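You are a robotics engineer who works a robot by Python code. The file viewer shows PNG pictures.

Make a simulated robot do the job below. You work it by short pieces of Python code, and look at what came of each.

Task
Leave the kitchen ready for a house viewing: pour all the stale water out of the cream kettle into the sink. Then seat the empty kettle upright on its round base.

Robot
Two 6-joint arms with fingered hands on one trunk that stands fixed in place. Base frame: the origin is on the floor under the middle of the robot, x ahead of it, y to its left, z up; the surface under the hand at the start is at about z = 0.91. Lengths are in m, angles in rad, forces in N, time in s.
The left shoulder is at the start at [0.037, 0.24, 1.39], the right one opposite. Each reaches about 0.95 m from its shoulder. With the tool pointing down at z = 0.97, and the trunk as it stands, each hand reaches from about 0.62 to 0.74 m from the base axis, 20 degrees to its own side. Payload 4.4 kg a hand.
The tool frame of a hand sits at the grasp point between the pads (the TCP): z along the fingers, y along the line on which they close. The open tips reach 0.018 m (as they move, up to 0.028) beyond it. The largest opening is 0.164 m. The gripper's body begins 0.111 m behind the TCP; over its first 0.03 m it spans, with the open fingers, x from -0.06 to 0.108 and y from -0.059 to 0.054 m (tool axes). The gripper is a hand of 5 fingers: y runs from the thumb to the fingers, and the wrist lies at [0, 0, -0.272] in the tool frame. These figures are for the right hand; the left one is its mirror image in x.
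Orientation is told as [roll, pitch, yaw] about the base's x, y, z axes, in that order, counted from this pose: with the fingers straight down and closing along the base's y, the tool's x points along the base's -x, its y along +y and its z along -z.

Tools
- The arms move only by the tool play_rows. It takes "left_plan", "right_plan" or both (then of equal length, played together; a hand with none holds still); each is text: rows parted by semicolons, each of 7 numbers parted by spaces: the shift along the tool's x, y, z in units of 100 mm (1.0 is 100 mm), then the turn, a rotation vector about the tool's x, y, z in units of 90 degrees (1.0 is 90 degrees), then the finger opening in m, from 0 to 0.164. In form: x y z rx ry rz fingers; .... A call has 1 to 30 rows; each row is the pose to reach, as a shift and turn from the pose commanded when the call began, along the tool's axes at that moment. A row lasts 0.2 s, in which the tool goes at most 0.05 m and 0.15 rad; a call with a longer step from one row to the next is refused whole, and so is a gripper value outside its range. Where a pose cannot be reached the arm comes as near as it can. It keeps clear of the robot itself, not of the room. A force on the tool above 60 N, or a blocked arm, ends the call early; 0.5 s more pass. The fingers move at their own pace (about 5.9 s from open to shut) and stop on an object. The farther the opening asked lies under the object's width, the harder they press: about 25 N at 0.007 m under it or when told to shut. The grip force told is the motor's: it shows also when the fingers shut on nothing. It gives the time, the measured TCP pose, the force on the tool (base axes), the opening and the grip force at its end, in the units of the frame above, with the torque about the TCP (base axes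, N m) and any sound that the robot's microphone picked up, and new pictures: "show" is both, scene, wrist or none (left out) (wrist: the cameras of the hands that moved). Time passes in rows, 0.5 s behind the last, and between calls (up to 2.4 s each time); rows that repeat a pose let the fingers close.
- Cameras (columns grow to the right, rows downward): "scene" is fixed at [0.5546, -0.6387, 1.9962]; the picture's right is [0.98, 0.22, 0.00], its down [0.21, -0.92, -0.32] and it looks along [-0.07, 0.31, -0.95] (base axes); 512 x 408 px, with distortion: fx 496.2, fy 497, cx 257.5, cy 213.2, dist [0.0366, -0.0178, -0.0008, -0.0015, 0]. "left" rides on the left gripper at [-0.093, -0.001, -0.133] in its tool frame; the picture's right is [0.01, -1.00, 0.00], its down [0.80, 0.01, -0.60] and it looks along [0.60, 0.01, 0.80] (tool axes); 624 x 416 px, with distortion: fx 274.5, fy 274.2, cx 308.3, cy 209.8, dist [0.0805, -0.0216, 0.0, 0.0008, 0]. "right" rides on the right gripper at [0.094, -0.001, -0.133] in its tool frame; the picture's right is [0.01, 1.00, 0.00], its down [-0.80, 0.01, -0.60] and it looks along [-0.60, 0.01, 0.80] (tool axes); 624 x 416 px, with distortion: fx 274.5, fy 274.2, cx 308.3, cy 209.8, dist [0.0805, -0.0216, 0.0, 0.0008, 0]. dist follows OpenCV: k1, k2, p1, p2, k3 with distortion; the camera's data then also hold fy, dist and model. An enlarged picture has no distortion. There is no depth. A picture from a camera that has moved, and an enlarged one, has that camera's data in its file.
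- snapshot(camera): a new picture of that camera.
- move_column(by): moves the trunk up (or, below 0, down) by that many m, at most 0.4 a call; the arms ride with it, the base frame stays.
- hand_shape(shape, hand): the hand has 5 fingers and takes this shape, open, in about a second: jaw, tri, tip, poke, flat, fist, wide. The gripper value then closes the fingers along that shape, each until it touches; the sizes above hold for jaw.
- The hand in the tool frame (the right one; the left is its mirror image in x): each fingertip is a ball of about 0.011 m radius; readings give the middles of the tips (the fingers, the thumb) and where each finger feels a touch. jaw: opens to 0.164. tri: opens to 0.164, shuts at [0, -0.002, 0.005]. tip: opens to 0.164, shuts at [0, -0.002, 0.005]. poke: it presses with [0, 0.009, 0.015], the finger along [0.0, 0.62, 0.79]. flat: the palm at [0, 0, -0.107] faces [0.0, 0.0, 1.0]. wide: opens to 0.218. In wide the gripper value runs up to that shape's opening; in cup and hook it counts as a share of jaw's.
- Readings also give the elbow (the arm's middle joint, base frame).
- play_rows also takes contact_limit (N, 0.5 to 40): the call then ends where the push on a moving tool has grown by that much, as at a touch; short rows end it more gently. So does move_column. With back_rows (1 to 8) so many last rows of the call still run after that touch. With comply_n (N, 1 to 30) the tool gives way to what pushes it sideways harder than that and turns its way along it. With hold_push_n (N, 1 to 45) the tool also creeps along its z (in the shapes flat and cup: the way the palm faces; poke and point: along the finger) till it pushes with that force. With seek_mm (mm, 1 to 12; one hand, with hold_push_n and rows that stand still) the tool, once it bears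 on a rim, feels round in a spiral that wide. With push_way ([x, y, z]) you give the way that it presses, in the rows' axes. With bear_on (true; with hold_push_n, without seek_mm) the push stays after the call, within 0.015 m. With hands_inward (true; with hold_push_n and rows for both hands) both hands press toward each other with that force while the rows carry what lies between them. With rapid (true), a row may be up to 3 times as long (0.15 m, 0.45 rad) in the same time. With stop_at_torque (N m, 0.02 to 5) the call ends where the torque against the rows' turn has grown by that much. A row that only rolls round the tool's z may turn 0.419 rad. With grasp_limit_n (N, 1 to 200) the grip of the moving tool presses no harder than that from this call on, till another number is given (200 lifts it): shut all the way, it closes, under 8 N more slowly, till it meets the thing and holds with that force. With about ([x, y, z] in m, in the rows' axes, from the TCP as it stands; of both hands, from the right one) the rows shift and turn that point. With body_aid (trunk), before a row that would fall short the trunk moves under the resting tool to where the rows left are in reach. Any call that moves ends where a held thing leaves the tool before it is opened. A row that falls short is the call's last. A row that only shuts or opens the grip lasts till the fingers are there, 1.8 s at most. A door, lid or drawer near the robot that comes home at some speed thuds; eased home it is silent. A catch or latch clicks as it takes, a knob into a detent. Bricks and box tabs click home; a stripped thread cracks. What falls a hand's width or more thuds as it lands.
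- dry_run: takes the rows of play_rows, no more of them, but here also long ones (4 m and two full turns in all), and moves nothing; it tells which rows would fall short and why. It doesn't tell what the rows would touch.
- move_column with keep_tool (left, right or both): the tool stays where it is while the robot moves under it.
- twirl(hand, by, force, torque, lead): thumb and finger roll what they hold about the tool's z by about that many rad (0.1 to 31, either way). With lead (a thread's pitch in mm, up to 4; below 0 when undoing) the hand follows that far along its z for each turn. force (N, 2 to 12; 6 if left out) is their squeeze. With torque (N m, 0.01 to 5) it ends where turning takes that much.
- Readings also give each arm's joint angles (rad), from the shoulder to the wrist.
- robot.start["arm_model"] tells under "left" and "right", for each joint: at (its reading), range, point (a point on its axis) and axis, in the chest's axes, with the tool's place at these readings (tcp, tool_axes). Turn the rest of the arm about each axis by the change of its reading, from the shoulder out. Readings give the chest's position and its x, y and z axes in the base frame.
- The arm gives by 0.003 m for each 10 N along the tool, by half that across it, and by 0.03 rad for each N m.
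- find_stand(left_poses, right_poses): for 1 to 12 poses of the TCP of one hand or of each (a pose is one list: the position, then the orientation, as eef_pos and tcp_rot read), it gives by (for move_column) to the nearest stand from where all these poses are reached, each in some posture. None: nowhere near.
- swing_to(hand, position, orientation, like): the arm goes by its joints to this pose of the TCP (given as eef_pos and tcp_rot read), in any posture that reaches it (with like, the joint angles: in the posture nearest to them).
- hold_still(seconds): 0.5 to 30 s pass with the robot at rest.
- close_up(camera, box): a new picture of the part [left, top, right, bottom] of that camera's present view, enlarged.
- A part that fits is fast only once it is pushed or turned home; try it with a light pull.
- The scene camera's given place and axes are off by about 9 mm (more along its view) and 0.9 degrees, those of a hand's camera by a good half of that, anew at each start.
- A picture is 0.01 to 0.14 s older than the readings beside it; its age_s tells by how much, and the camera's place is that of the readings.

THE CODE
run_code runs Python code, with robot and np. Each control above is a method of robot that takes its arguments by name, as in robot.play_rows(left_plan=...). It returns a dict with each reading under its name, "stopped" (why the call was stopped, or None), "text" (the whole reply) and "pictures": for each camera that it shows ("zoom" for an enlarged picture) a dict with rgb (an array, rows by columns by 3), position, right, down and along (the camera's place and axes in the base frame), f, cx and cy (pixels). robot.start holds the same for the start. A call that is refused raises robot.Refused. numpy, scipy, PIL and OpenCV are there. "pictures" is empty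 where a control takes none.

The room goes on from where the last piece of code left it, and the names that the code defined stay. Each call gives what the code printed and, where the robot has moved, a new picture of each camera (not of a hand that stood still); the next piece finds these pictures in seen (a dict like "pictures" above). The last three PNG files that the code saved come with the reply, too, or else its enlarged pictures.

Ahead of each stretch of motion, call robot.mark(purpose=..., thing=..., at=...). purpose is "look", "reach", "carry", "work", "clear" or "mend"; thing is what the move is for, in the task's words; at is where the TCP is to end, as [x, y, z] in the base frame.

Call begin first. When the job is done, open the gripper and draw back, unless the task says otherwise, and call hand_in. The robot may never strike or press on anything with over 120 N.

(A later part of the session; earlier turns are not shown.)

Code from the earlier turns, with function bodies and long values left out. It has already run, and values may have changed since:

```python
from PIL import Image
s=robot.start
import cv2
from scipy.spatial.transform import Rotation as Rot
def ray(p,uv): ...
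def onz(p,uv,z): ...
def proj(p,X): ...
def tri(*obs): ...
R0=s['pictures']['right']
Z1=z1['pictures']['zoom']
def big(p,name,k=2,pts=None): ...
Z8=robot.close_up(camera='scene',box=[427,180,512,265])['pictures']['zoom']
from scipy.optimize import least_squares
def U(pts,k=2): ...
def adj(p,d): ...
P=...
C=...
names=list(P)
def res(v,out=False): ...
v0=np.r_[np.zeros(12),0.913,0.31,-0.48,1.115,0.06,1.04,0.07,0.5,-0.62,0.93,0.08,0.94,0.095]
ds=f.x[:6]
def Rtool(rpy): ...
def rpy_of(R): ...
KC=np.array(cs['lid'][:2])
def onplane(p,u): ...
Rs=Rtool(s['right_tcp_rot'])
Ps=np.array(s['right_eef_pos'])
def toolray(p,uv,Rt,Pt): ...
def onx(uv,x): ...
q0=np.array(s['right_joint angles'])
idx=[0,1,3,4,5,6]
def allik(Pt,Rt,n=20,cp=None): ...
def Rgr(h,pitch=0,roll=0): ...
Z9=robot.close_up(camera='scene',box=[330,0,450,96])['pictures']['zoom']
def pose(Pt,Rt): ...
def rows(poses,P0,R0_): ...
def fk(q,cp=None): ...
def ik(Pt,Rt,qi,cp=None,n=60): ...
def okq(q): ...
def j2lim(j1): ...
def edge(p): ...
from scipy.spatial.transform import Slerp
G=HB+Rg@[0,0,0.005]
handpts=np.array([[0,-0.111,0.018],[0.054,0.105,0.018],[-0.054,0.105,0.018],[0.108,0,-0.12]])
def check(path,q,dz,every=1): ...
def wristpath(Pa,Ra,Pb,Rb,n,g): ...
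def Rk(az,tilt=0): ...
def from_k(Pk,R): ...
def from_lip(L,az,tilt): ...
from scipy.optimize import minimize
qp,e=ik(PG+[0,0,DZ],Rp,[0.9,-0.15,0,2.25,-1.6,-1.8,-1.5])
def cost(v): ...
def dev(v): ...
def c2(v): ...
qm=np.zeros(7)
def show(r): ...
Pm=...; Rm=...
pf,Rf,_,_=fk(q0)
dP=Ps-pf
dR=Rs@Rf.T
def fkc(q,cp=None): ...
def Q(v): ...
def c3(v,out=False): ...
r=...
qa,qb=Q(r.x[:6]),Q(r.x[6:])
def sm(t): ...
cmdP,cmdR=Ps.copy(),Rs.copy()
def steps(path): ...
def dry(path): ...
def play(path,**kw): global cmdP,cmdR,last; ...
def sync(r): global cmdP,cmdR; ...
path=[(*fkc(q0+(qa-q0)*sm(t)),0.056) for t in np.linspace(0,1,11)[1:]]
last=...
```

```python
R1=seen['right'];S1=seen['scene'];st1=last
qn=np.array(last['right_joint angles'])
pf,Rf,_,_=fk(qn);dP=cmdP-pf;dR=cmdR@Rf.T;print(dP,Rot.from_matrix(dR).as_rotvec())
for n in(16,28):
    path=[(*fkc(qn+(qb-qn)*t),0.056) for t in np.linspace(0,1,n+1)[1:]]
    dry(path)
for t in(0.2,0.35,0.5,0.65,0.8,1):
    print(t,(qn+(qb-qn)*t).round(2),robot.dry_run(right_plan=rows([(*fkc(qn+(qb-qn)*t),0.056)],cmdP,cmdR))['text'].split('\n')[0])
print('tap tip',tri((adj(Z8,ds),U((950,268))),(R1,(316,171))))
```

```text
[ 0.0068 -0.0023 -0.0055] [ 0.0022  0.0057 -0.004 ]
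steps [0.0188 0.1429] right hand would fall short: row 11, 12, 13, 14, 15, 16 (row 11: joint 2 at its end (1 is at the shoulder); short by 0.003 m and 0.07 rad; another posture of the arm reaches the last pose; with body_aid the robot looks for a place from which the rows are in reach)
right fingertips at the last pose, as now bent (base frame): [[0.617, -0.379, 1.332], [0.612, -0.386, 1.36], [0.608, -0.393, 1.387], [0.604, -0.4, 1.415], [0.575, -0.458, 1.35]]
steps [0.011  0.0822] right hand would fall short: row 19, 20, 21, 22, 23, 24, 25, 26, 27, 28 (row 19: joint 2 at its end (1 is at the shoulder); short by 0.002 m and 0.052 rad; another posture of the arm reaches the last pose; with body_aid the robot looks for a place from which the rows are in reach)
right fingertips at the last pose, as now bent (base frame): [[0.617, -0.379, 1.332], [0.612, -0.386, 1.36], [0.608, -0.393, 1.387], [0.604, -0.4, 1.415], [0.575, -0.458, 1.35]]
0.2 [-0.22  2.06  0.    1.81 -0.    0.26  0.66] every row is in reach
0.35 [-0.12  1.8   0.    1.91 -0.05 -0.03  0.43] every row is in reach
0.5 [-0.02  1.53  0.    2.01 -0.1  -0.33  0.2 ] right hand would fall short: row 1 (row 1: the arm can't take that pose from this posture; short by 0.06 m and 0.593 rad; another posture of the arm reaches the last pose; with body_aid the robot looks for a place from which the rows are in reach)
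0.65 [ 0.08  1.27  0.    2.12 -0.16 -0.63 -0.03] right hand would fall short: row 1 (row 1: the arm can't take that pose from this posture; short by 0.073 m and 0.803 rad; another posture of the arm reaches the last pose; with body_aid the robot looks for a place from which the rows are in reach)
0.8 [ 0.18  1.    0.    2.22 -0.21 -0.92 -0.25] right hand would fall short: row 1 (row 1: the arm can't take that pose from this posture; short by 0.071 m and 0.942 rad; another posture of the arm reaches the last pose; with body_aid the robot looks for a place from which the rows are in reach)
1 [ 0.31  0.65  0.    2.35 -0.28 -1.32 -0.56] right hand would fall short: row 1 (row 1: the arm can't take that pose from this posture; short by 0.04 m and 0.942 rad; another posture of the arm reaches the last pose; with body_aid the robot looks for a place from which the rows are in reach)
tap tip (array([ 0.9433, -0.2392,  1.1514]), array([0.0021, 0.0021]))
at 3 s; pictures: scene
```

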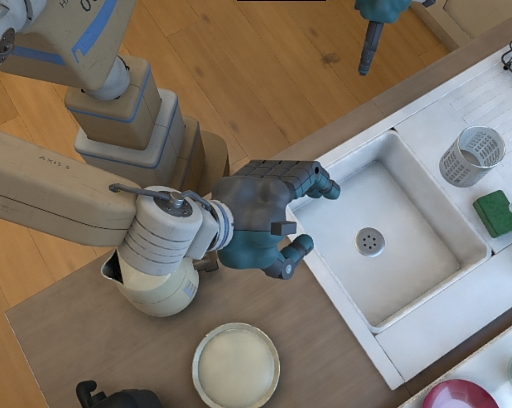

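```python
def tryswing(q,like=True):
    global last
    Pb,Rb=fkc(q)
    kw=dict(like=[float(v) for v in q]) if like else {}
    try:
        last=robot.swing_to(hand='right',position=[float(v) for v in Pb],orientation=[float(v) for v in rpy_of(Rb)],**kw);print(q,last['text']);sync(last);return True
    except robot.Refused as e: print(q.round(2),Pb.round(2),'refused',e);return False
cands=[Q([0.35,0.65,2.1,-0.3,-1.3,-0.55]),Q([0.25,0.9,2.0,-0.1,-1.1,-0.4])]+[qn+(qb-qn)*t for t in(0.85,0.7,0.55)]
for q in cands:
    if tryswing(q):break
```

```text
[ 0.35  0.65  0.    2.1  -0.3  -1.3  -0.55] [ 0.64 -0.49  1.3 ] refused it found no way there; nothing moved
[ 0.25  0.9   0.    2.   -0.1  -1.1  -0.4 ] [ 0.65 -0.54  1.28] refused it found no way there; nothing moved
[ 0.21  0.92  0.    2.25 -0.22 -1.02 -0.33] [ 0.61 -0.45  1.37] refused it found no way there; nothing moved
[ 0.11  1.18  0.    2.15 -0.17 -0.73 -0.1 ] [ 0.63 -0.46  1.38] refused it found no way there; nothing moved
[ 0.0106  1.4436  0.      2.048  -0.1219 -0.4291  0.1269] time_s: 6.4
left_eef_pos: [0.6549, 0.2405, 0.9405]
left_tcp_rot: [0.002, 0.001, 0.0]
left_ft_force: [0.6, -0.3, -0.1]
left_wrist_torque: [-0.02, -0.03, -0.01]
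left_finger_gap: 0.1641
left_grip_force: 0.0
left_shape: jaw
left_fingertips: [[-0.044, 0.0927, 0.0065], [-0.0142, 0.093, 0.0059], [0.0139, 0.0933, 0.0059], [0.0428, 0.0932, 0.0062], [-0.0002, -0.0973, 0.0029]]
left_joint angles: [0.855, 0.216, 0.0, 0.939, 0.248, -1.765, 1.688]
left_elbow: [0.3208, 0.2727, 1.1808]
right_eef_pos: [0.6336, -0.4608, 1.3684]
right_tcp_rot: [1.945, -1.413, -1.894]
right_ft_force: [-0.5, 0.0, 0.3]
right_wrist_torque: [0.0, -0.01, 0.0]
right_finger_gap: 0.0573
right_grip_force: 0.1
right_shape: jaw
right_fingertips: [[0.0432, 0.0404, 0.006], [0.014, 0.0405, 0.0058], [-0.0146, 0.0405, 0.0061], [-0.0431, 0.0406, 0.0065], [-0.0008, -0.042, 0.0034]]
right_joint angles: [-0.602, 2.382, 0.0, 2.018, -0.752, -0.955, 1.555]
right_elbow: [0.1299, -0.4967, 1.5995]
trunk travel left (down, up): [-0.635, 0.107]
chest position: [0.0095, -0.0029, 1.3822]
chest axes: [[1.0, 0.0, -0.0087], [0.0, 1.0, 0.002], [0.0087, -0.002, 1.0]]
at 6 s; pictures: scene, right
```

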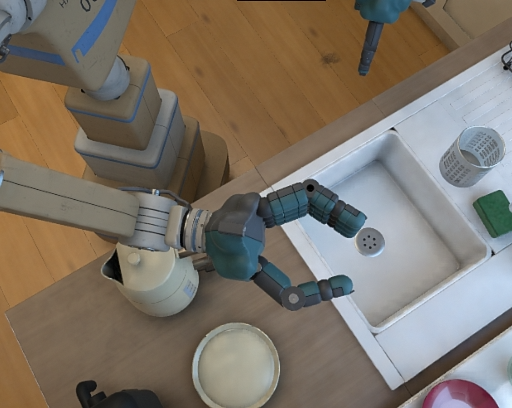

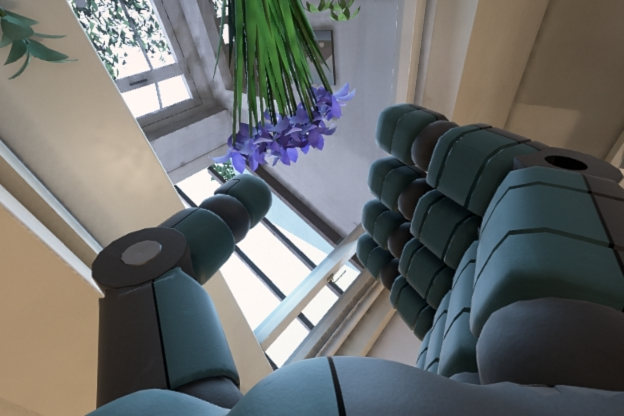

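```python
R2=seen['right'];S2=seen['scene'];st2=last
Z11=robot.close_up(camera='scene',box=[215,175,385,315])['pictures']['zoom']
big(Z11,'a.png');big(R2,'b.png')
qn=np.array(last['right_joint angles'])
pf,Rf,_,_=fk(qn);dP=cmdP-pf;dR=cmdR@Rf.T;print(dP,Rot.from_matrix(dR).as_rotvec())
W0=fk(qn)[2][5]
def arm_at(j2,j4,Wz):
    q=qn.copy();q[1]=j2;q[3]=j4
    q[0]=least_squares(lambda v:fk(np.r_[v,q[1:]])[2][5][2]-Wz,[q[0]]).x[0];return q
for j2 in np.arange(2.4,0.5,-0.2):
    q=arm_at(j2,qn[3],W0[2]);p,R,J,_=fk(q);print(q[:2].round(2),J[5].round(3),J[3].round(2),Rot.from_matrix(R@Rf.T).as_rotvec().round(2))
```

```text
[ 0.0086 -0.0028 -0.0062] [0.0016 0.0065 0.0034]
[-0.61  2.4 ] [ 0.355 -0.468  1.357] [ 0.14 -0.5   1.6 ] [-0.01  0.01  0.01]
[-0.52  2.2 ] [ 0.343 -0.488  1.357] [ 0.09 -0.54  1.56] [ 0.15 -0.11 -0.07]
[-0.39  2.  ] [ 0.336 -0.5    1.357] [ 0.06 -0.57  1.52] [ 0.34 -0.25 -0.12]
[-0.25  1.8 ] [ 0.338 -0.501  1.357] [ 0.04 -0.59  1.46] [ 0.53 -0.4  -0.13]
[-0.1  1.6] [ 0.348 -0.493  1.357] [ 0.04 -0.6   1.39] [ 0.74 -0.53 -0.12]
[0.05 1.4 ] [ 0.365 -0.475  1.357] [ 0.06 -0.59  1.32] [ 0.96 -0.65 -0.09]
[0.18 1.2 ] [ 0.384 -0.447  1.357] [ 0.09 -0.57  1.26] [ 1.18 -0.73 -0.04]
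[0.3 1. ] [ 0.404 -0.412  1.357] [ 0.14 -0.53  1.21] [ 1.41 -0.78  0.02]
[0.4 0.8] [ 0.422 -0.371  1.357] [ 0.18 -0.49  1.17] [ 1.63 -0.79  0.07]
[0.47 0.6 ] [ 0.436 -0.325  1.357] [ 0.21 -0.43  1.14] [ 1.85 -0.77  0.11]
at 6 s; pictures: a.png, b.png
```

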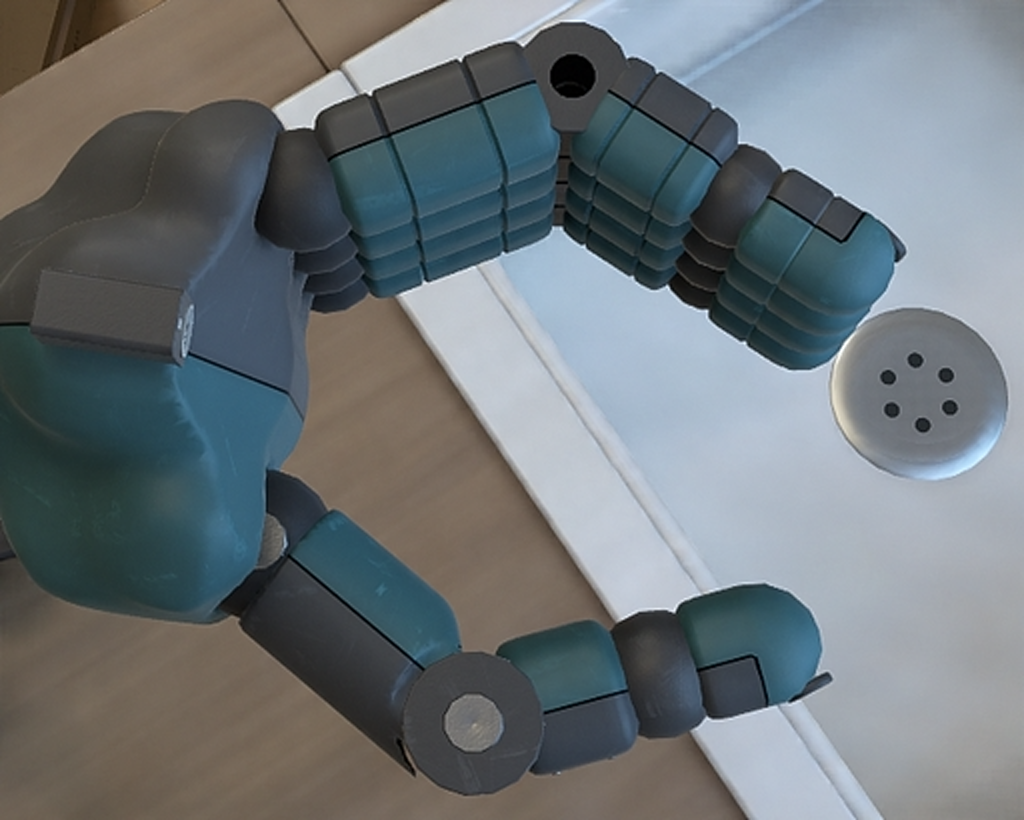

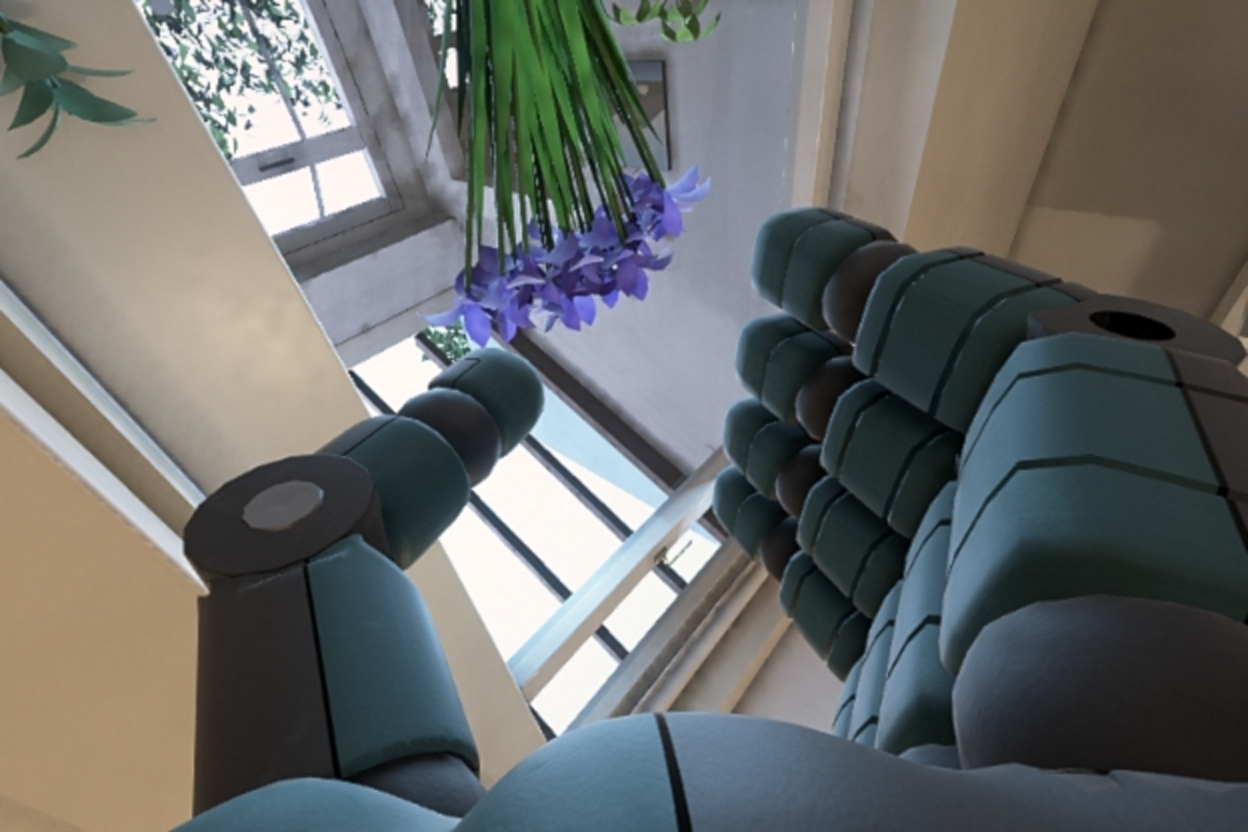

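```python
P2,Rt2=cmdP.copy(),cmdR.copy()
def onx2(p,uv,x):
    o,d=toolray(p,U(uv),Rt2,P2);return o+d*(x-o[0])/d[0]
for n,uv,x in(('th knuckle',(473,722),-0.016),('th kn out',(473,795),-0.016),('th tip',(762,645),0),('th front',(822,645),0),('nail',(831,678),0),('th mid out',(630,752),0),('th mid in',(600,621),0),('f knuckle',(572,76),-0.056),('f tip',(838,255),-0.043),('f base',(300,188),-0.043)):
    print(n,onx2(adj(Z11,ds),uv,x))
print(onx2(R2,(283,505),0.016),onx2(R2,(1131,325),0.056),onx2(R2,(490,400),0))
print(proj(R2,P2+np.array(last['right_fingertips'])@Rt2.T)*2)
for uv in((0,370),(205,592),(0,280),(200,500),(150,0),(520,690)):
    o,d=ray(R2,U(uv));t=(1.46-(o[0]-o[1]))/(d[0]-d[1]);print(np.degrees(np.arctan2(d[1],d[0])).round(1),(o+t*d).round(2))
def ikw(q,Rt):
    r=least_squares(lambda v:Rot.from_matrix(fk(np.r_[q[:4],v])[1]@Rt.T).as_rotvec(),q[4:]);return np.r_[q[:4],r.x]
def crosspath(ja,jb,n,extra=0):
    qs=[ikw(arm_at(j,qn[3],W0[2]),Rf) for j in np.linspace(qn[1],ja,4)[1:]]
    w=qs[-1][4:]
    for k,j in enumerate(np.linspace(ja,jb,n+1)[1:]):
        q=arm_at(j,qn[3],W0[2]);q[4:]=w;q[6]+=extra*(k+1);qs.append(q)
    qs+= [qs[-1]+(qb-qs[-1])*t for t in np.linspace(0,1,13)[1:]]
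    return qs
for a in((2.15,1.7,4),(2.1,1.75,3),(2.05,1.8,2),(2.3,1.6,6)):
    qs=crosspath(*a);print(a);dry([(*fkc(q),0.056) for q in qs])
```

```text
th knuckle [-0.016  -0.0617 -0.0607]
th kn out [-0.016  -0.077  -0.0584]
th tip [ 0.     -0.0344 -0.0005]
th front [ 0.     -0.0323  0.0124]
nail [ 0.     -0.0391  0.0153]
th mid out [ 0.     -0.0623 -0.0258]
th mid in [ 0.     -0.035  -0.0364]
f knuckle [-0.056   0.0738 -0.0602]
f tip [-0.043   0.0466  0.0007]
f base [-0.043   0.0439 -0.1143]
[ 0.016  -0.0623 -0.0553] [ 0.056   0.0744 -0.0563] [ 0.     -0.0366  0.0035]
[[774.2381 256.7121]
 [755.0053 357.8958]
 [739.9114 435.644 ]
 [728.1438 498.9095]
 [471.4352 401.6922]]
-51.0 [ 0.73 -0.73  1.38]
-52.7 [ 0.72 -0.74  1.54]
-47.5 [ 0.75 -0.71  1.35]
-47.9 [ 0.74 -0.72  1.48]
-30.4 [ 0.82 -0.64  1.26]
-31.3 [ 0.82 -0.64  1.92]
(2.15, 1.7, 4)
steps [0.0302 0.1409] right hand would fall short: row 12, 13, 14, 15, 16, 17, 18, 19 (row 12: joint 2 at its end (1 is at the shoulder); short by 0.004 m and 0.035 rad; another posture of the arm reaches the last pose; with body_aid the robot looks for a place from which the rows are in reach)
right fingertips at the last pose, as now bent (base frame): [[0.623, -0.378, 1.329], [0.619, -0.385, 1.357], [0.615, -0.392, 1.384], [0.611, -0.399, 1.411], [0.581, -0.459, 1.347]]
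(2.1, 1.75, 3)
steps [0.0308 0.1453] right hand would fall short: row 12, 13, 14, 15, 16, 17, 18 (row 12: joint 2 at its end (1 is at the shoulder); short by 0.011 m and 0.07 rad; another posture of the arm reaches the last pose; with body_aid the robot looks for a place from which the rows are in reach)
right fingertips at the last pose, as now bent (base frame): [[0.623, -0.378, 1.329], [0.619, -0.385, 1.357], [0.615, -0.392, 1.384], [0.611, -0.399, 1.411], [0.581, -0.459, 1.347]]
(2.05, 1.8, 2)
steps [0.0313 0.1545] right hand would fall short: row 11, 12, 13, 14, 15, 16, 17 (row 11: joint 2 at its end (1 is at the shoulder); short by 0.007 m and 0.052 rad; another posture of the arm reaches the last pose; with body_aid the robot looks for a place from which the rows are in reach)
right fingertips at the last pose, as now bent (base frame): [[0.623, -0.378, 1.329], [0.619, -0.385, 1.357], [0.615, -0.392, 1.384], [0.611, -0.399, 1.411], [0.581, -0.459, 1.347]]
(2.3, 1.6, 6)
steps [0.0328 0.1468] right hand would fall short: row 14, 15, 16, 17, 18, 19, 20, 21 (row 14: joint 2 at its end (1 is at the shoulder); short by 0.014 m and 0.07 rad; another posture of the arm reaches the last pose; with body_aid the robot looks for a place from which the rows are in reach)
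right fingertips at the last pose, as now bent (base frame): [[0.623, -0.378, 1.329], [0.619, -0.385, 1.357], [0.615, -0.392, 1.384], [0.611, -0.399, 1.411], [0.581, -0.459, 1.347]]
at 6 s; pictures: scene
```

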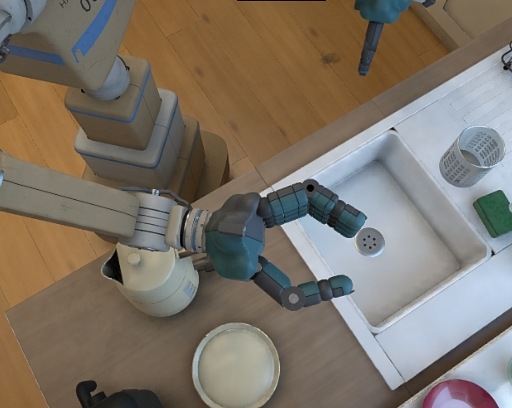

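```python
qs0=arm_at(1.93,qn[3],W0[2]);_,_,J,A=fk(qs0);Jw=np.cross(A,J[5]-J)[[0,1,3]].T
u,sv,vt=np.linalg.svd(Jw);nrm=u[:,2]*np.sign(-u[1,2]);print(nrm,sv,vt[2])
for a in((2.15,1.7,4),(2.3,1.6,6)):
  for off in(0.003,0.006,0.009,0.012,0.016,0.022):
    qs=crosspath(*a);path=[]
    for q in qs:
        p,R=fkc(q);w=np.exp(-((q[1]-1.9)/0.4)**2);path.append((p+nrm*off*w,R,0.056))
    print(a,off,robot.dry_run(right_plan=rows(path,cmdP,cmdR))['text'].split('\n')[0][:200])
```

```text
[-0.8747 -0.2298  0.4266] [0.4155 0.3274 0.0002] [ 0.5791 -0.8144  0.0375]
(2.15, 1.7, 4) 0.003 right hand would fall short: row 12, 13, 14, 15, 16, 17, 18, 19 (row 12: joint 2 at its end (1 is at the shoulder); short by 0.004 m and 0.035 rad; another posture of the arm reaches the last pose; wi
(2.15, 1.7, 4) 0.006 right hand would fall short: row 12, 13, 14, 15, 16, 17, 18, 19 (row 12: joint 2 at its end (1 is at the shoulder); short by 0.003 m and 0.017 rad; another posture of the arm reaches the last pose; wi
(2.15, 1.7, 4) 0.009 right hand would fall short: row 5 (row 5: the arm can't take that pose from this posture; short by 0.025 m and 0.122 rad; another posture of the arm reaches the last pose; with body_aid the robot loo
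(2.15, 1.7, 4) 0.012 right hand would fall short: row 4, 5, 6 (row 4: the arm can't take that pose from this posture; short by 0.014 m and 0.052 rad; another posture of the arm reaches the last pose; with body_aid the rob
(2.15, 1.7, 4) 0.016 right hand would fall short: row 4, 5, 6, 7 (row 4: the arm can't take that pose from this posture; short by 0.027 m and 0.122 rad; another posture of the arm reaches the last pose; with body_aid the 
(2.15, 1.7, 4) 0.022 right hand would fall short: row 3, 4, 5, 6, 7, 8 (row 3: the arm can't take that pose from this posture; short by 0.005 m and 0.0 rad; another posture of the arm reaches the last pose; with body_aid 
(2.3, 1.6, 6) 0.003 right hand would fall short: row 14, 15, 16, 17, 18, 19, 20, 21 (row 14: joint 2 at its end (1 is at the shoulder); short by 0.014 m and 0.07 rad; another posture of the arm reaches the last pose; wit
(2.3, 1.6, 6) 0.006 right hand would fall short: row 14, 15, 16, 17, 18, 19, 20, 21 (row 14: joint 2 at its end (1 is at the shoulder); short by 0.014 m and 0.07 rad; another posture of the arm reaches the last pose; wit
(2.3, 1.6, 6) 0.009 right hand would fall short: row 6 (row 6: the arm can't take that pose from this posture; short by 0.006 m and 0.017 rad; another posture of the arm reaches the last pose; with body_aid the robot loo
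(2.3, 1.6, 6) 0.012 right hand would fall short: row 6, 7 (row 6: the arm can't take that pose from this posture; short by 0.025 m and 0.122 rad; another posture of the arm reaches the last pose; with body_aid the robot 
(2.3, 1.6, 6) 0.016 right hand would fall short: row 5, 6, 7, 8 (row 5: the arm can't take that pose from this posture; short by 0.012 m and 0.052 rad; another posture of the arm reaches the last pose; with body_aid the 
(2.3, 1.6, 6) 0.022 right hand would fall short: row 5, 6, 7, 8 (row 5: the arm can't take that pose from this posture; short by 0.023 m and 0.087 rad; another posture of the arm reaches the last pose; with body_aid the
at 6 s; pictures: scene
```

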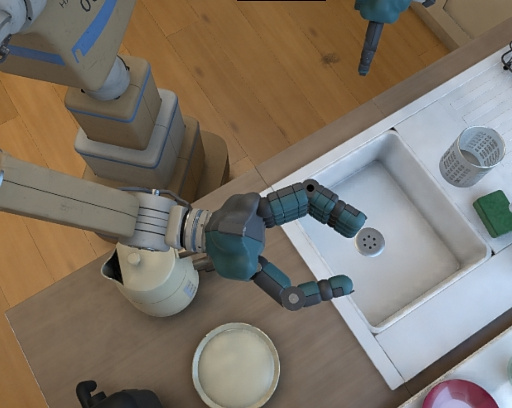

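```python
def offpath(qs,off,g=0.056):
    return [(fkc(q)[0]+nrm*off*np.exp(-((q[1]-1.9)/0.4)**2),fkc(q)[1],g) for q in qs]
def simple(n=20):
    sl=Slerp([0,1],Rot.from_matrix([Rf,fk(qb)[1]]));qs=[];w=qn[4:]
    for t in np.linspace(0,1,n+1)[1:]:
        q=arm_at(qn[1]+(qb[1]-qn[1])*t,qn[3]+(qb[3]-qn[3])*t*t,W0[2]);q[4:]=w;q=ikw(q,sl(t).as_matrix());w=q[4:];qs.append(q)
    return qs
for name,qs in(('simple',simple()),('roll4',crosspath(2.15,1.7,4)),('roll6',crosspath(2.3,1.6,6))):
  for off in(0.0065,0.007,0.0075,0.008,0.0085,0.0095,0.011):
    print(name,off,robot.dry_run(right_plan=rows(offpath(qs,off),cmdP,cmdR))['text'].split('\n')[0][:160])
```

```text
simple 0.0065 right hand would fall short: row 13, 14, 15, 16, 17, 18, 19, 20 (row 13: joint 2 at its end (1 is at the shoulder); short by 0.004 m and 0.017 rad; another post
simple 0.007 every row is in reach
simple 0.0075 every row is in reach
simple 0.008 right hand would fall short: row 5 (row 5: the arm can't take that pose from this posture; short by 0.004 m and 0.017 rad; another posture of the arm reaches th
simple 0.0085 right hand would fall short: row 5, 6 (row 5: the arm can't take that pose from this posture; short by 0.008 m and 0.035 rad; another posture of the arm reaches
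simple 0.0095 right hand would fall short: row 5, 6 (row 5: the arm can't take that pose from this posture; short by 0.008 m and 0.017 rad; another posture of the arm reaches
simple 0.011 right hand would fall short: row 4, 5, 6 (row 4: the arm can't take that pose from this posture; short by 0.006 m and 0.017 rad; another posture of the arm reac
roll4 0.0065 right hand would fall short: row 12, 13, 14, 15, 16, 17, 18, 19 (row 12: joint 2 at its end (1 is at the shoulder); short by 0.003 m and 0.017 rad; another post
roll4 0.007 every row is in reach
roll4 0.0075 every row is in reach
roll4 0.008 every row is in reach
roll4 0.0085 every row is in reach
roll4 0.0095 right hand would fall short: row 4, 5 (row 4: the arm can't take that pose from this posture; short by 0.004 m and 0.017 rad; another posture of the arm reaches
roll4 0.011 right hand would fall short: row 4, 5, 6 (row 4: the arm can't take that pose from this posture; short by 0.011 m and 0.052 rad; another posture of the arm reac
roll6 0.0065 right hand would fall short: row 14, 15, 16, 17, 18, 19, 20, 21 (row 14: joint 2 at its end (1 is at the shoulder); short by 0.014 m and 0.07 rad; another postu
roll6 0.007 right hand would fall short: row 14, 15, 16, 17, 18, 19, 20, 21 (row 14: joint 2 at its end (1 is at the shoulder); short by 0.014 m and 0.07 rad; another postu
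roll6 0.0075 every row is in reach
roll6 0.008 every row is in reach
roll6 0.0085 every row is in reach
roll6 0.0095 right hand would fall short: row 6 (row 6: the arm can't take that pose from this posture; short by 0.01 m and 0.035 rad; another posture of the arm reaches the
roll6 0.011 right hand would fall short: row 6, 7 (row 6: the arm can't take that pose from this posture; short by 0.011 m and 0.052 rad; another posture of the arm reaches
at 6 s; pictures: scene
```

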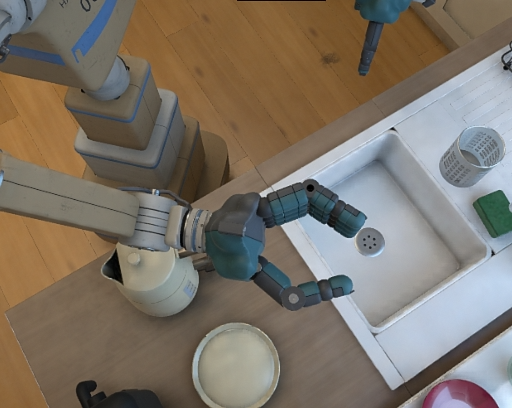

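```python
Z12=robot.close_up(camera='right',box=[0,110,200,416])['pictures']['zoom']
big(Z12,'a.png')
g=Z12['rgb'].astype(float).mean(2);g=cv2.GaussianBlur(g,(0,0),2);h_=g-cv2.GaussianBlur(g,(0,0),25)
Image.fromarray(np.clip(128+h_*25,0,255).astype(np.uint8)).resize((g.shape[1]*2,g.shape[0]*2)).save('b.png')
big(robot.close_up(camera='right',box=[0,100,200,416])['pictures']['zoom'] if False else R1,'c.png')
```

```text
at 6 s; pictures: a.png, b.png, c.png
```

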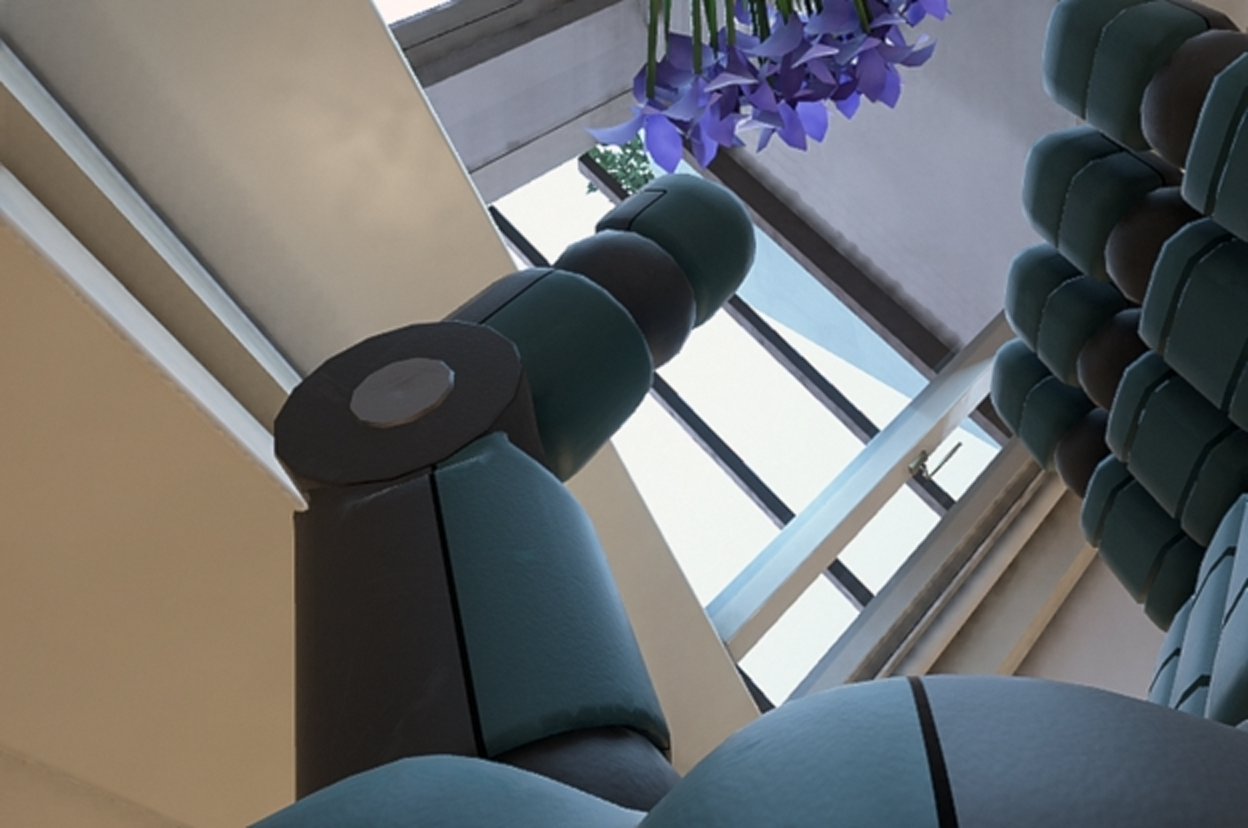

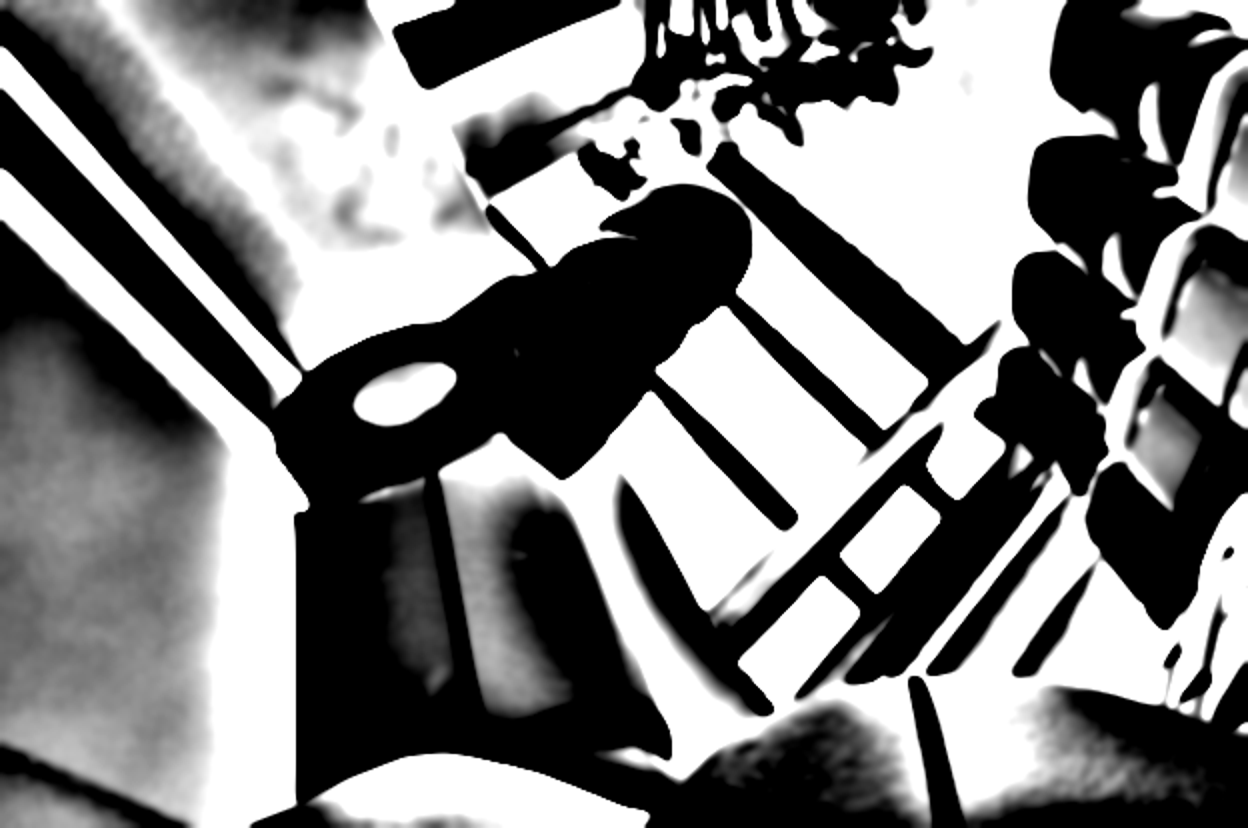

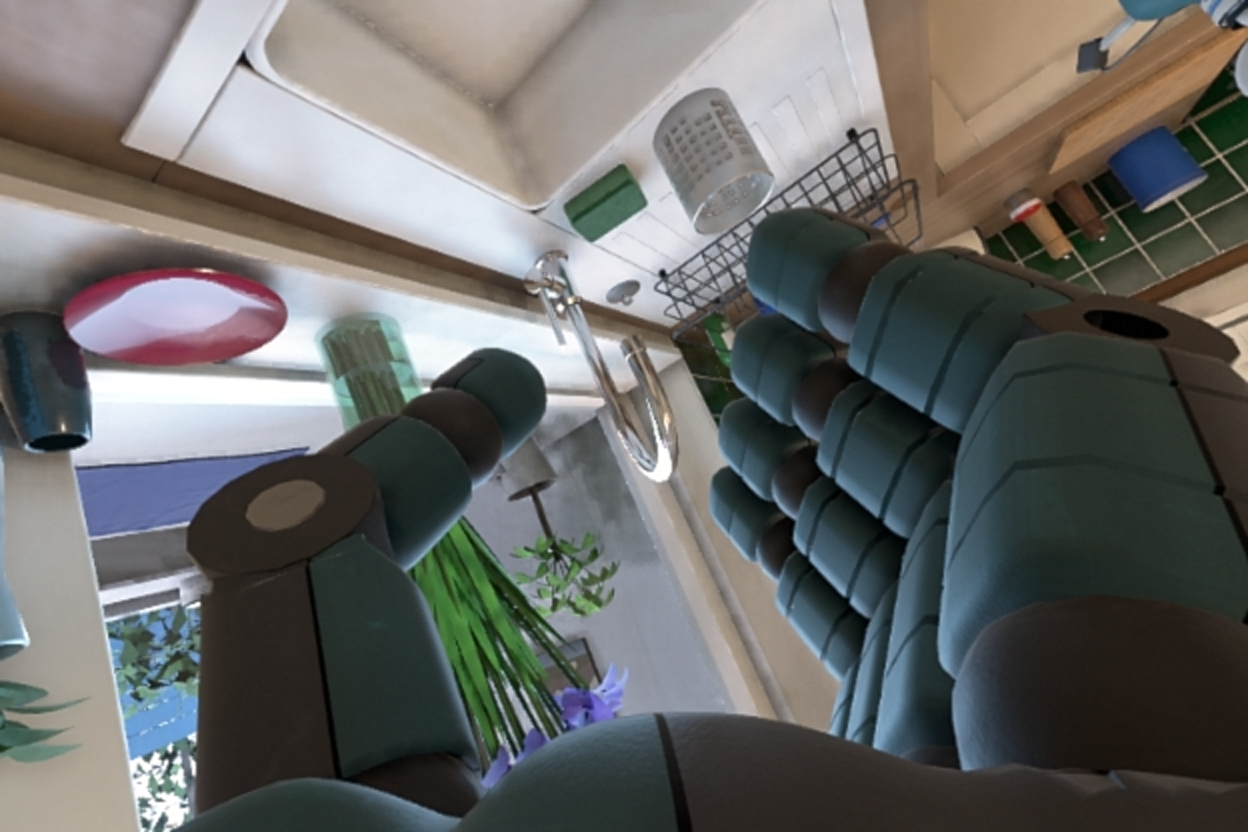

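```python
for uv in((0,748),(190,826)):
    o,d=ray(Z12,U(uv));print(np.degrees(np.arctan2(d[1],d[0])).round(1),np.degrees(np.arcsin(d[2])).round(1))
for h in(-25,-35,-45):
    for pt in(0,10,20):
        Rt=Rgr(h,pt);o=[]
        for up in(-0.1,0,0.06,0.12,0.18):
            Pt=np.r_[KC,1.025+up]+Rt@[0,0,0.015]
            q,e=ik(Pt-dP,Rt,[-0.6,0.2,0,2.1,-1.6,-0.6,0]);o.append(str(q[idx].round(2)) if e<1e-3 else '-')
        print(h,pt,' '.join(o))
```

```text
-70.8 36.1
-70.6 45.0
-25 0 [-0.72  0.25  1.78 -2.33 -0.55  1.12] [-0.84  0.36  2.13 -1.83 -0.47  0.67] [-0.9   0.5   2.32 -1.48 -0.55  0.39] [-0.96  0.74  2.49 -1.23 -0.76  0.27] -
-25 10 [-0.77  0.29  1.94 -1.83 -0.36  0.66] [-0.88  0.46  2.27 -1.19 -0.47  0.13] [-0.93  0.67  2.44 -1.   -0.67  0.06] - -
-25 20 [-0.79  0.37  2.08 -0.98 -0.37 -0.1 ] [-0.88  0.63  2.38 -0.7  -0.64 -0.19] - - -
-35 0 [-0.69  0.12  1.8  -2.14 -0.59  0.84] [-0.8   0.18  2.16 -1.7  -0.51  0.39] [-0.83  0.25  2.35 -1.38 -0.56  0.09] - -
-35 10 [-0.73  0.15  1.96 -1.63 -0.46  0.36] [-0.82  0.24  2.29 -1.11 -0.55 -0.13] [-0.84  0.37  2.47 -0.9  -0.72 -0.27] - -
-35 20 [-0.75  0.21  2.1  -0.97 -0.5  -0.23] [-0.8   0.38  2.41 -0.68 -0.76 -0.42] - - -
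-45 0 [-0.64  0.02  1.8  -2.   -0.69  0.62] [-0.73  0.01  2.16 -1.66 -0.59  0.2 ] [-0.76  0.03  2.35 -1.39 -0.61 -0.1 ] - -
-45 10 [-0.68  0.02  1.96 -1.56 -0.58  0.2 ] [-0.74  0.04  2.29 -1.15 -0.64 -0.27] [-0.74  0.09  2.48 -0.95 -0.76 -0.48] - -
-45 20 [-0.69  0.06  2.1  -1.04 -0.64 -0.26] [-0.71  0.14  2.41 -0.76 -0.86 -0.55] - - -
at 6 s; pictures: none, as the robot has not moved
```

```python
Rg=Rgr(-40,6);G=np.r_[KC,1.022]+Rg@[0,0,-0.005]
robot.mark(purpose='reach',thing='cream kettle',at=[float(v) for v in G])
last=robot.hand_shape(shape='wide',hand='right');show(last)
Z13=robot.close_up(camera='scene',box=[190,130,450,340])['pictures']['zoom'];big(Z13,'a.png')
```

```text
stopped None
time_s 7.3
right_eef_pos [0.6339, -0.4604, 1.3683]
right_tcp_rot [1.945, -1.413, -1.893]
right_ft_force [-0.6, -0.8, 0.1]
right_wrist_torque [0.03, 0.03, 0.02]
right_finger_gap 0.213
right_grip_force 0.1
right_fingertips [[0.0436, 0.1175, -0.0081], [0.0143, 0.1173, -0.0078], [-0.0136, 0.117, -0.0077], [-0.043, 0.117, -0.0083], [-0.0003, -0.1162, -0.0108]]
right_joint angles [-0.604, 2.382, 0.0, 2.018, -0.756, -0.955, 1.557]
right_elbow [0.1328, -0.4972, 1.6001]
chest position [0.0098, -0.0026, 1.3822]
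at 7 s; pictures: scene, right, a.png
```

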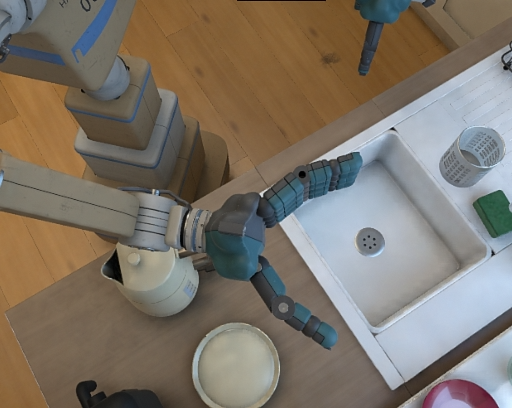

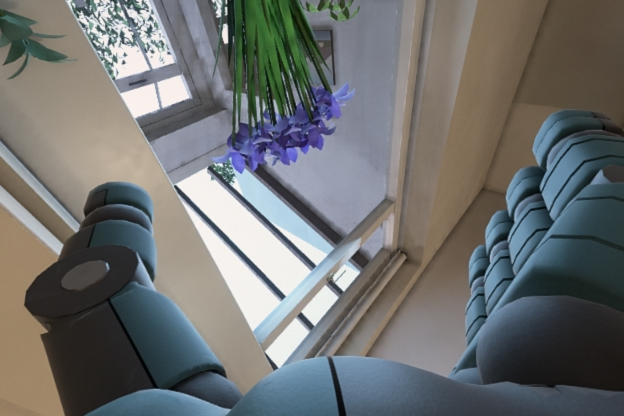

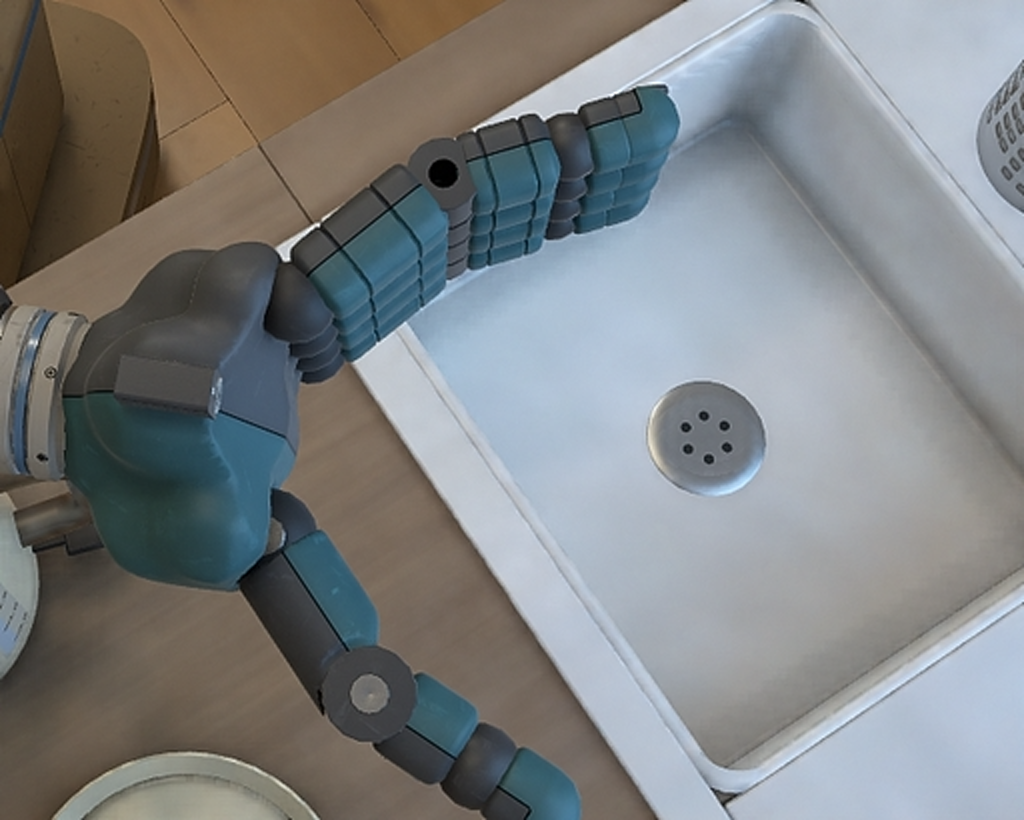

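```python
R3=seen['right'];st3=last
def TP(st): return np.array(st['right_eef_pos']),Rtool(st['right_tcp_rot'])
def adjh(p,d,st):
    Rt=TP(st)[1];return adj(p,np.r_[Rt@d[:3],Rt@d[3:]])
def tipw(st,i,side='right'): return np.array(st[side+'_eef_pos'])+Rtool(st[side+'_tcp_rot'])@np.array(st[side+'_fingertips'][i])
known_s=[(Z11,(762,645),tipw(st2,4)),(Z11,(843,257),tipw(st2,3)),(Z13,(543,797),tipw(st3,4)),(Z13,(648,121),tipw(st3,3)),(Z1,(434,203),tipw(s,4)),(Z9,(286,590),tipw(s,4,'left'))]
known_h=[(R0,s,(308,395),tipw(s,4)),(R2,st2,(490,400),tipw(st2,4)),(R2,st2,(800,257),tipw(st2,0)),(R2,st2,(775,355),tipw(st2,1)),(R2,st2,(758,432),tipw(st2,2)),(R2,st2,(742,495),tipw(st2,3))]
P1={'so2':(122,140),'c4':(245,62),'c3':(540,211)}
def res2(v,out=False):
    ds,dh=v[:6],v[6:12];r=list(ds[:3]/0.007)+list(ds[3:]/0.01)+list(dh[:3]/0.0035)+list(dh[3:]/0.006);X={}
    for n in names:
        (a,ua),(b,ub)=P[n];obs=[(adj(a,ds),ua),(adjh(b,dh,s),ub)]
        if n in P1: obs.append((adjh(R1,dh,st1),U(P1[n])))
        X[n]=tri(*obs)[0]
        for p,u in obs:
            o,d=ray(p,u);r+=list(np.cross(X[n]-o,d)/0.001)
    for p,u,Xw in known_s:
        o,d=ray(adj(p,ds),U(u));e=(Xw-o)-d*((Xw-o)@d);r+=list(e/0.003)
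        if out:print('s',e)
    for p,st,u,Xw in known_h:
        o,d=ray(adjh(p,dh,st),U(u));e=(Xw-o)-d*((Xw-o)@d);r+=list(e/0.003)
        if out:print('h',e)
    zs=v[12]
    for n in('so1','so2','c3','c4'): r.append((X[n][2]-zs)/0.002)
    r.append((X['seam'][2]-0.91)/0.004);r.append((zs-0.914)/0.004)
    cs={'lid':(v[13],v[14],v[15],v[16]),'seam':(v[13],v[14],v[17],v[18]),'bin':(v[19],v[20],v[21],v[22]),'bout':(v[19],v[20],v[23],v[24])}
    for n,(x,y,z,R) in cs.items():
        for q,uv in((adj(C[n][0][0],ds),C[n][0][1]),(adjh(C[n][1][0],dh,s),C[n][1][1])):
            r+=[(np.linalg.norm(onz(q,u,z)[:2]-[x,y])-R)/0.001 for u in uv]
    return (X,cs) if out else np.array(r)
f2=least_squares(res2,v0,x_scale=0.01);print(f2.cost,f2.x);X2,cs2=res2(f2.x,True)
for k in X2:print(k,X2[k])
for k in cs2:print(k,np.array(cs2[k]))
print(np.sqrt(np.diag(np.linalg.inv(f2.jac.T@f2.jac))))
ds,dh=f2.x[:6],f2.x[6:12]
for n,uv,x in(('th base',(272,535),-0.016),('th knuckle',(369,692),-0.016),('th tip',(543,797),0),('f base',(297,305),-0.043),('f knuckle',(443,173),-0.056),('f tip',(648,121),-0.043),('palm',(298,420),-0.03)):
    print(n,onx2(adj(Z13,ds),uv,x))
```

```text
42.7312367825671 [-0.001  -0.0026  0.0103  0.001  -0.0061  0.0065 -0.001  -0.0067  0.0012
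 -0.0004 -0.0029 -0.0072  0.9187  0.3086 -0.4825  1.12    0.0586  1.0601
  0.0712  0.5109 -0.6237  0.9271  0.0796  0.9343  0.0908]
s [ 0.0004 -0.0021 -0.0004]
s [ 0.0015 -0.0009 -0.0001]
s [-0.0028 -0.0113 -0.0017]
s [-0.0007  0.0014  0.0006]
s [-0.0019  0.0015  0.0009]
s [0.0025 0.0012 0.0011]
h [-0.0018 -0.0009 -0.0007]
h [ 0.0001  0.0003 -0.    ]
h [ 0.0001  0.0005 -0.0005]
h [-0.0006  0.0009  0.0004]
h [-0.0009  0.0005  0.0008]
h [-0.0013  0.0011  0.0009]
knob [ 0.2968 -0.489   1.1442]
lidA [ 0.2908 -0.5362  1.1228]
h1 [ 0.3552 -0.441   1.1183]
h2 [ 0.3682 -0.4649  1.1199]
so1 [ 0.47   -0.2327  0.9181]
so2 [ 0.8331 -0.5925  0.9203]
c3 [ 1.0196 -0.2522  0.9184]
c4 [ 0.7824 -0.4925  0.9192]
drain [ 0.7655 -0.2415  0.7642]
seam [ 0.4458 -0.1677  0.9097]
lid [ 0.3086 -0.4825  1.12    0.0586]
seam [ 0.3086 -0.4825  1.0601  0.0712]
bin [ 0.5109 -0.6237  0.9271  0.0796]
bout [ 0.5109 -0.6237  0.9343  0.0908]
[0.0031 0.0026 0.0023 0.0029 0.0037 0.0022 0.0011 0.0012 0.0012 0.0026
 0.0028 0.0018 0.0023 0.0011 0.001  0.0016 0.0003 0.005  0.0009 0.0017
 0.0013 0.0022 0.0003 0.0022 0.0004]
th base [-0.016  -0.0358 -0.1083]
th knuckle [-0.016  -0.0809 -0.0683]
th tip [ 0.     -0.1046 -0.0069]
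f base [-0.043   0.0372 -0.1107]
f knuckle [-0.056   0.0847 -0.0704]
f tip [-0.043   0.1156 -0.0075]
palm [-0.03    0.0017 -0.1051]
at 7 s; pictures: none, as the robot has not moved
```

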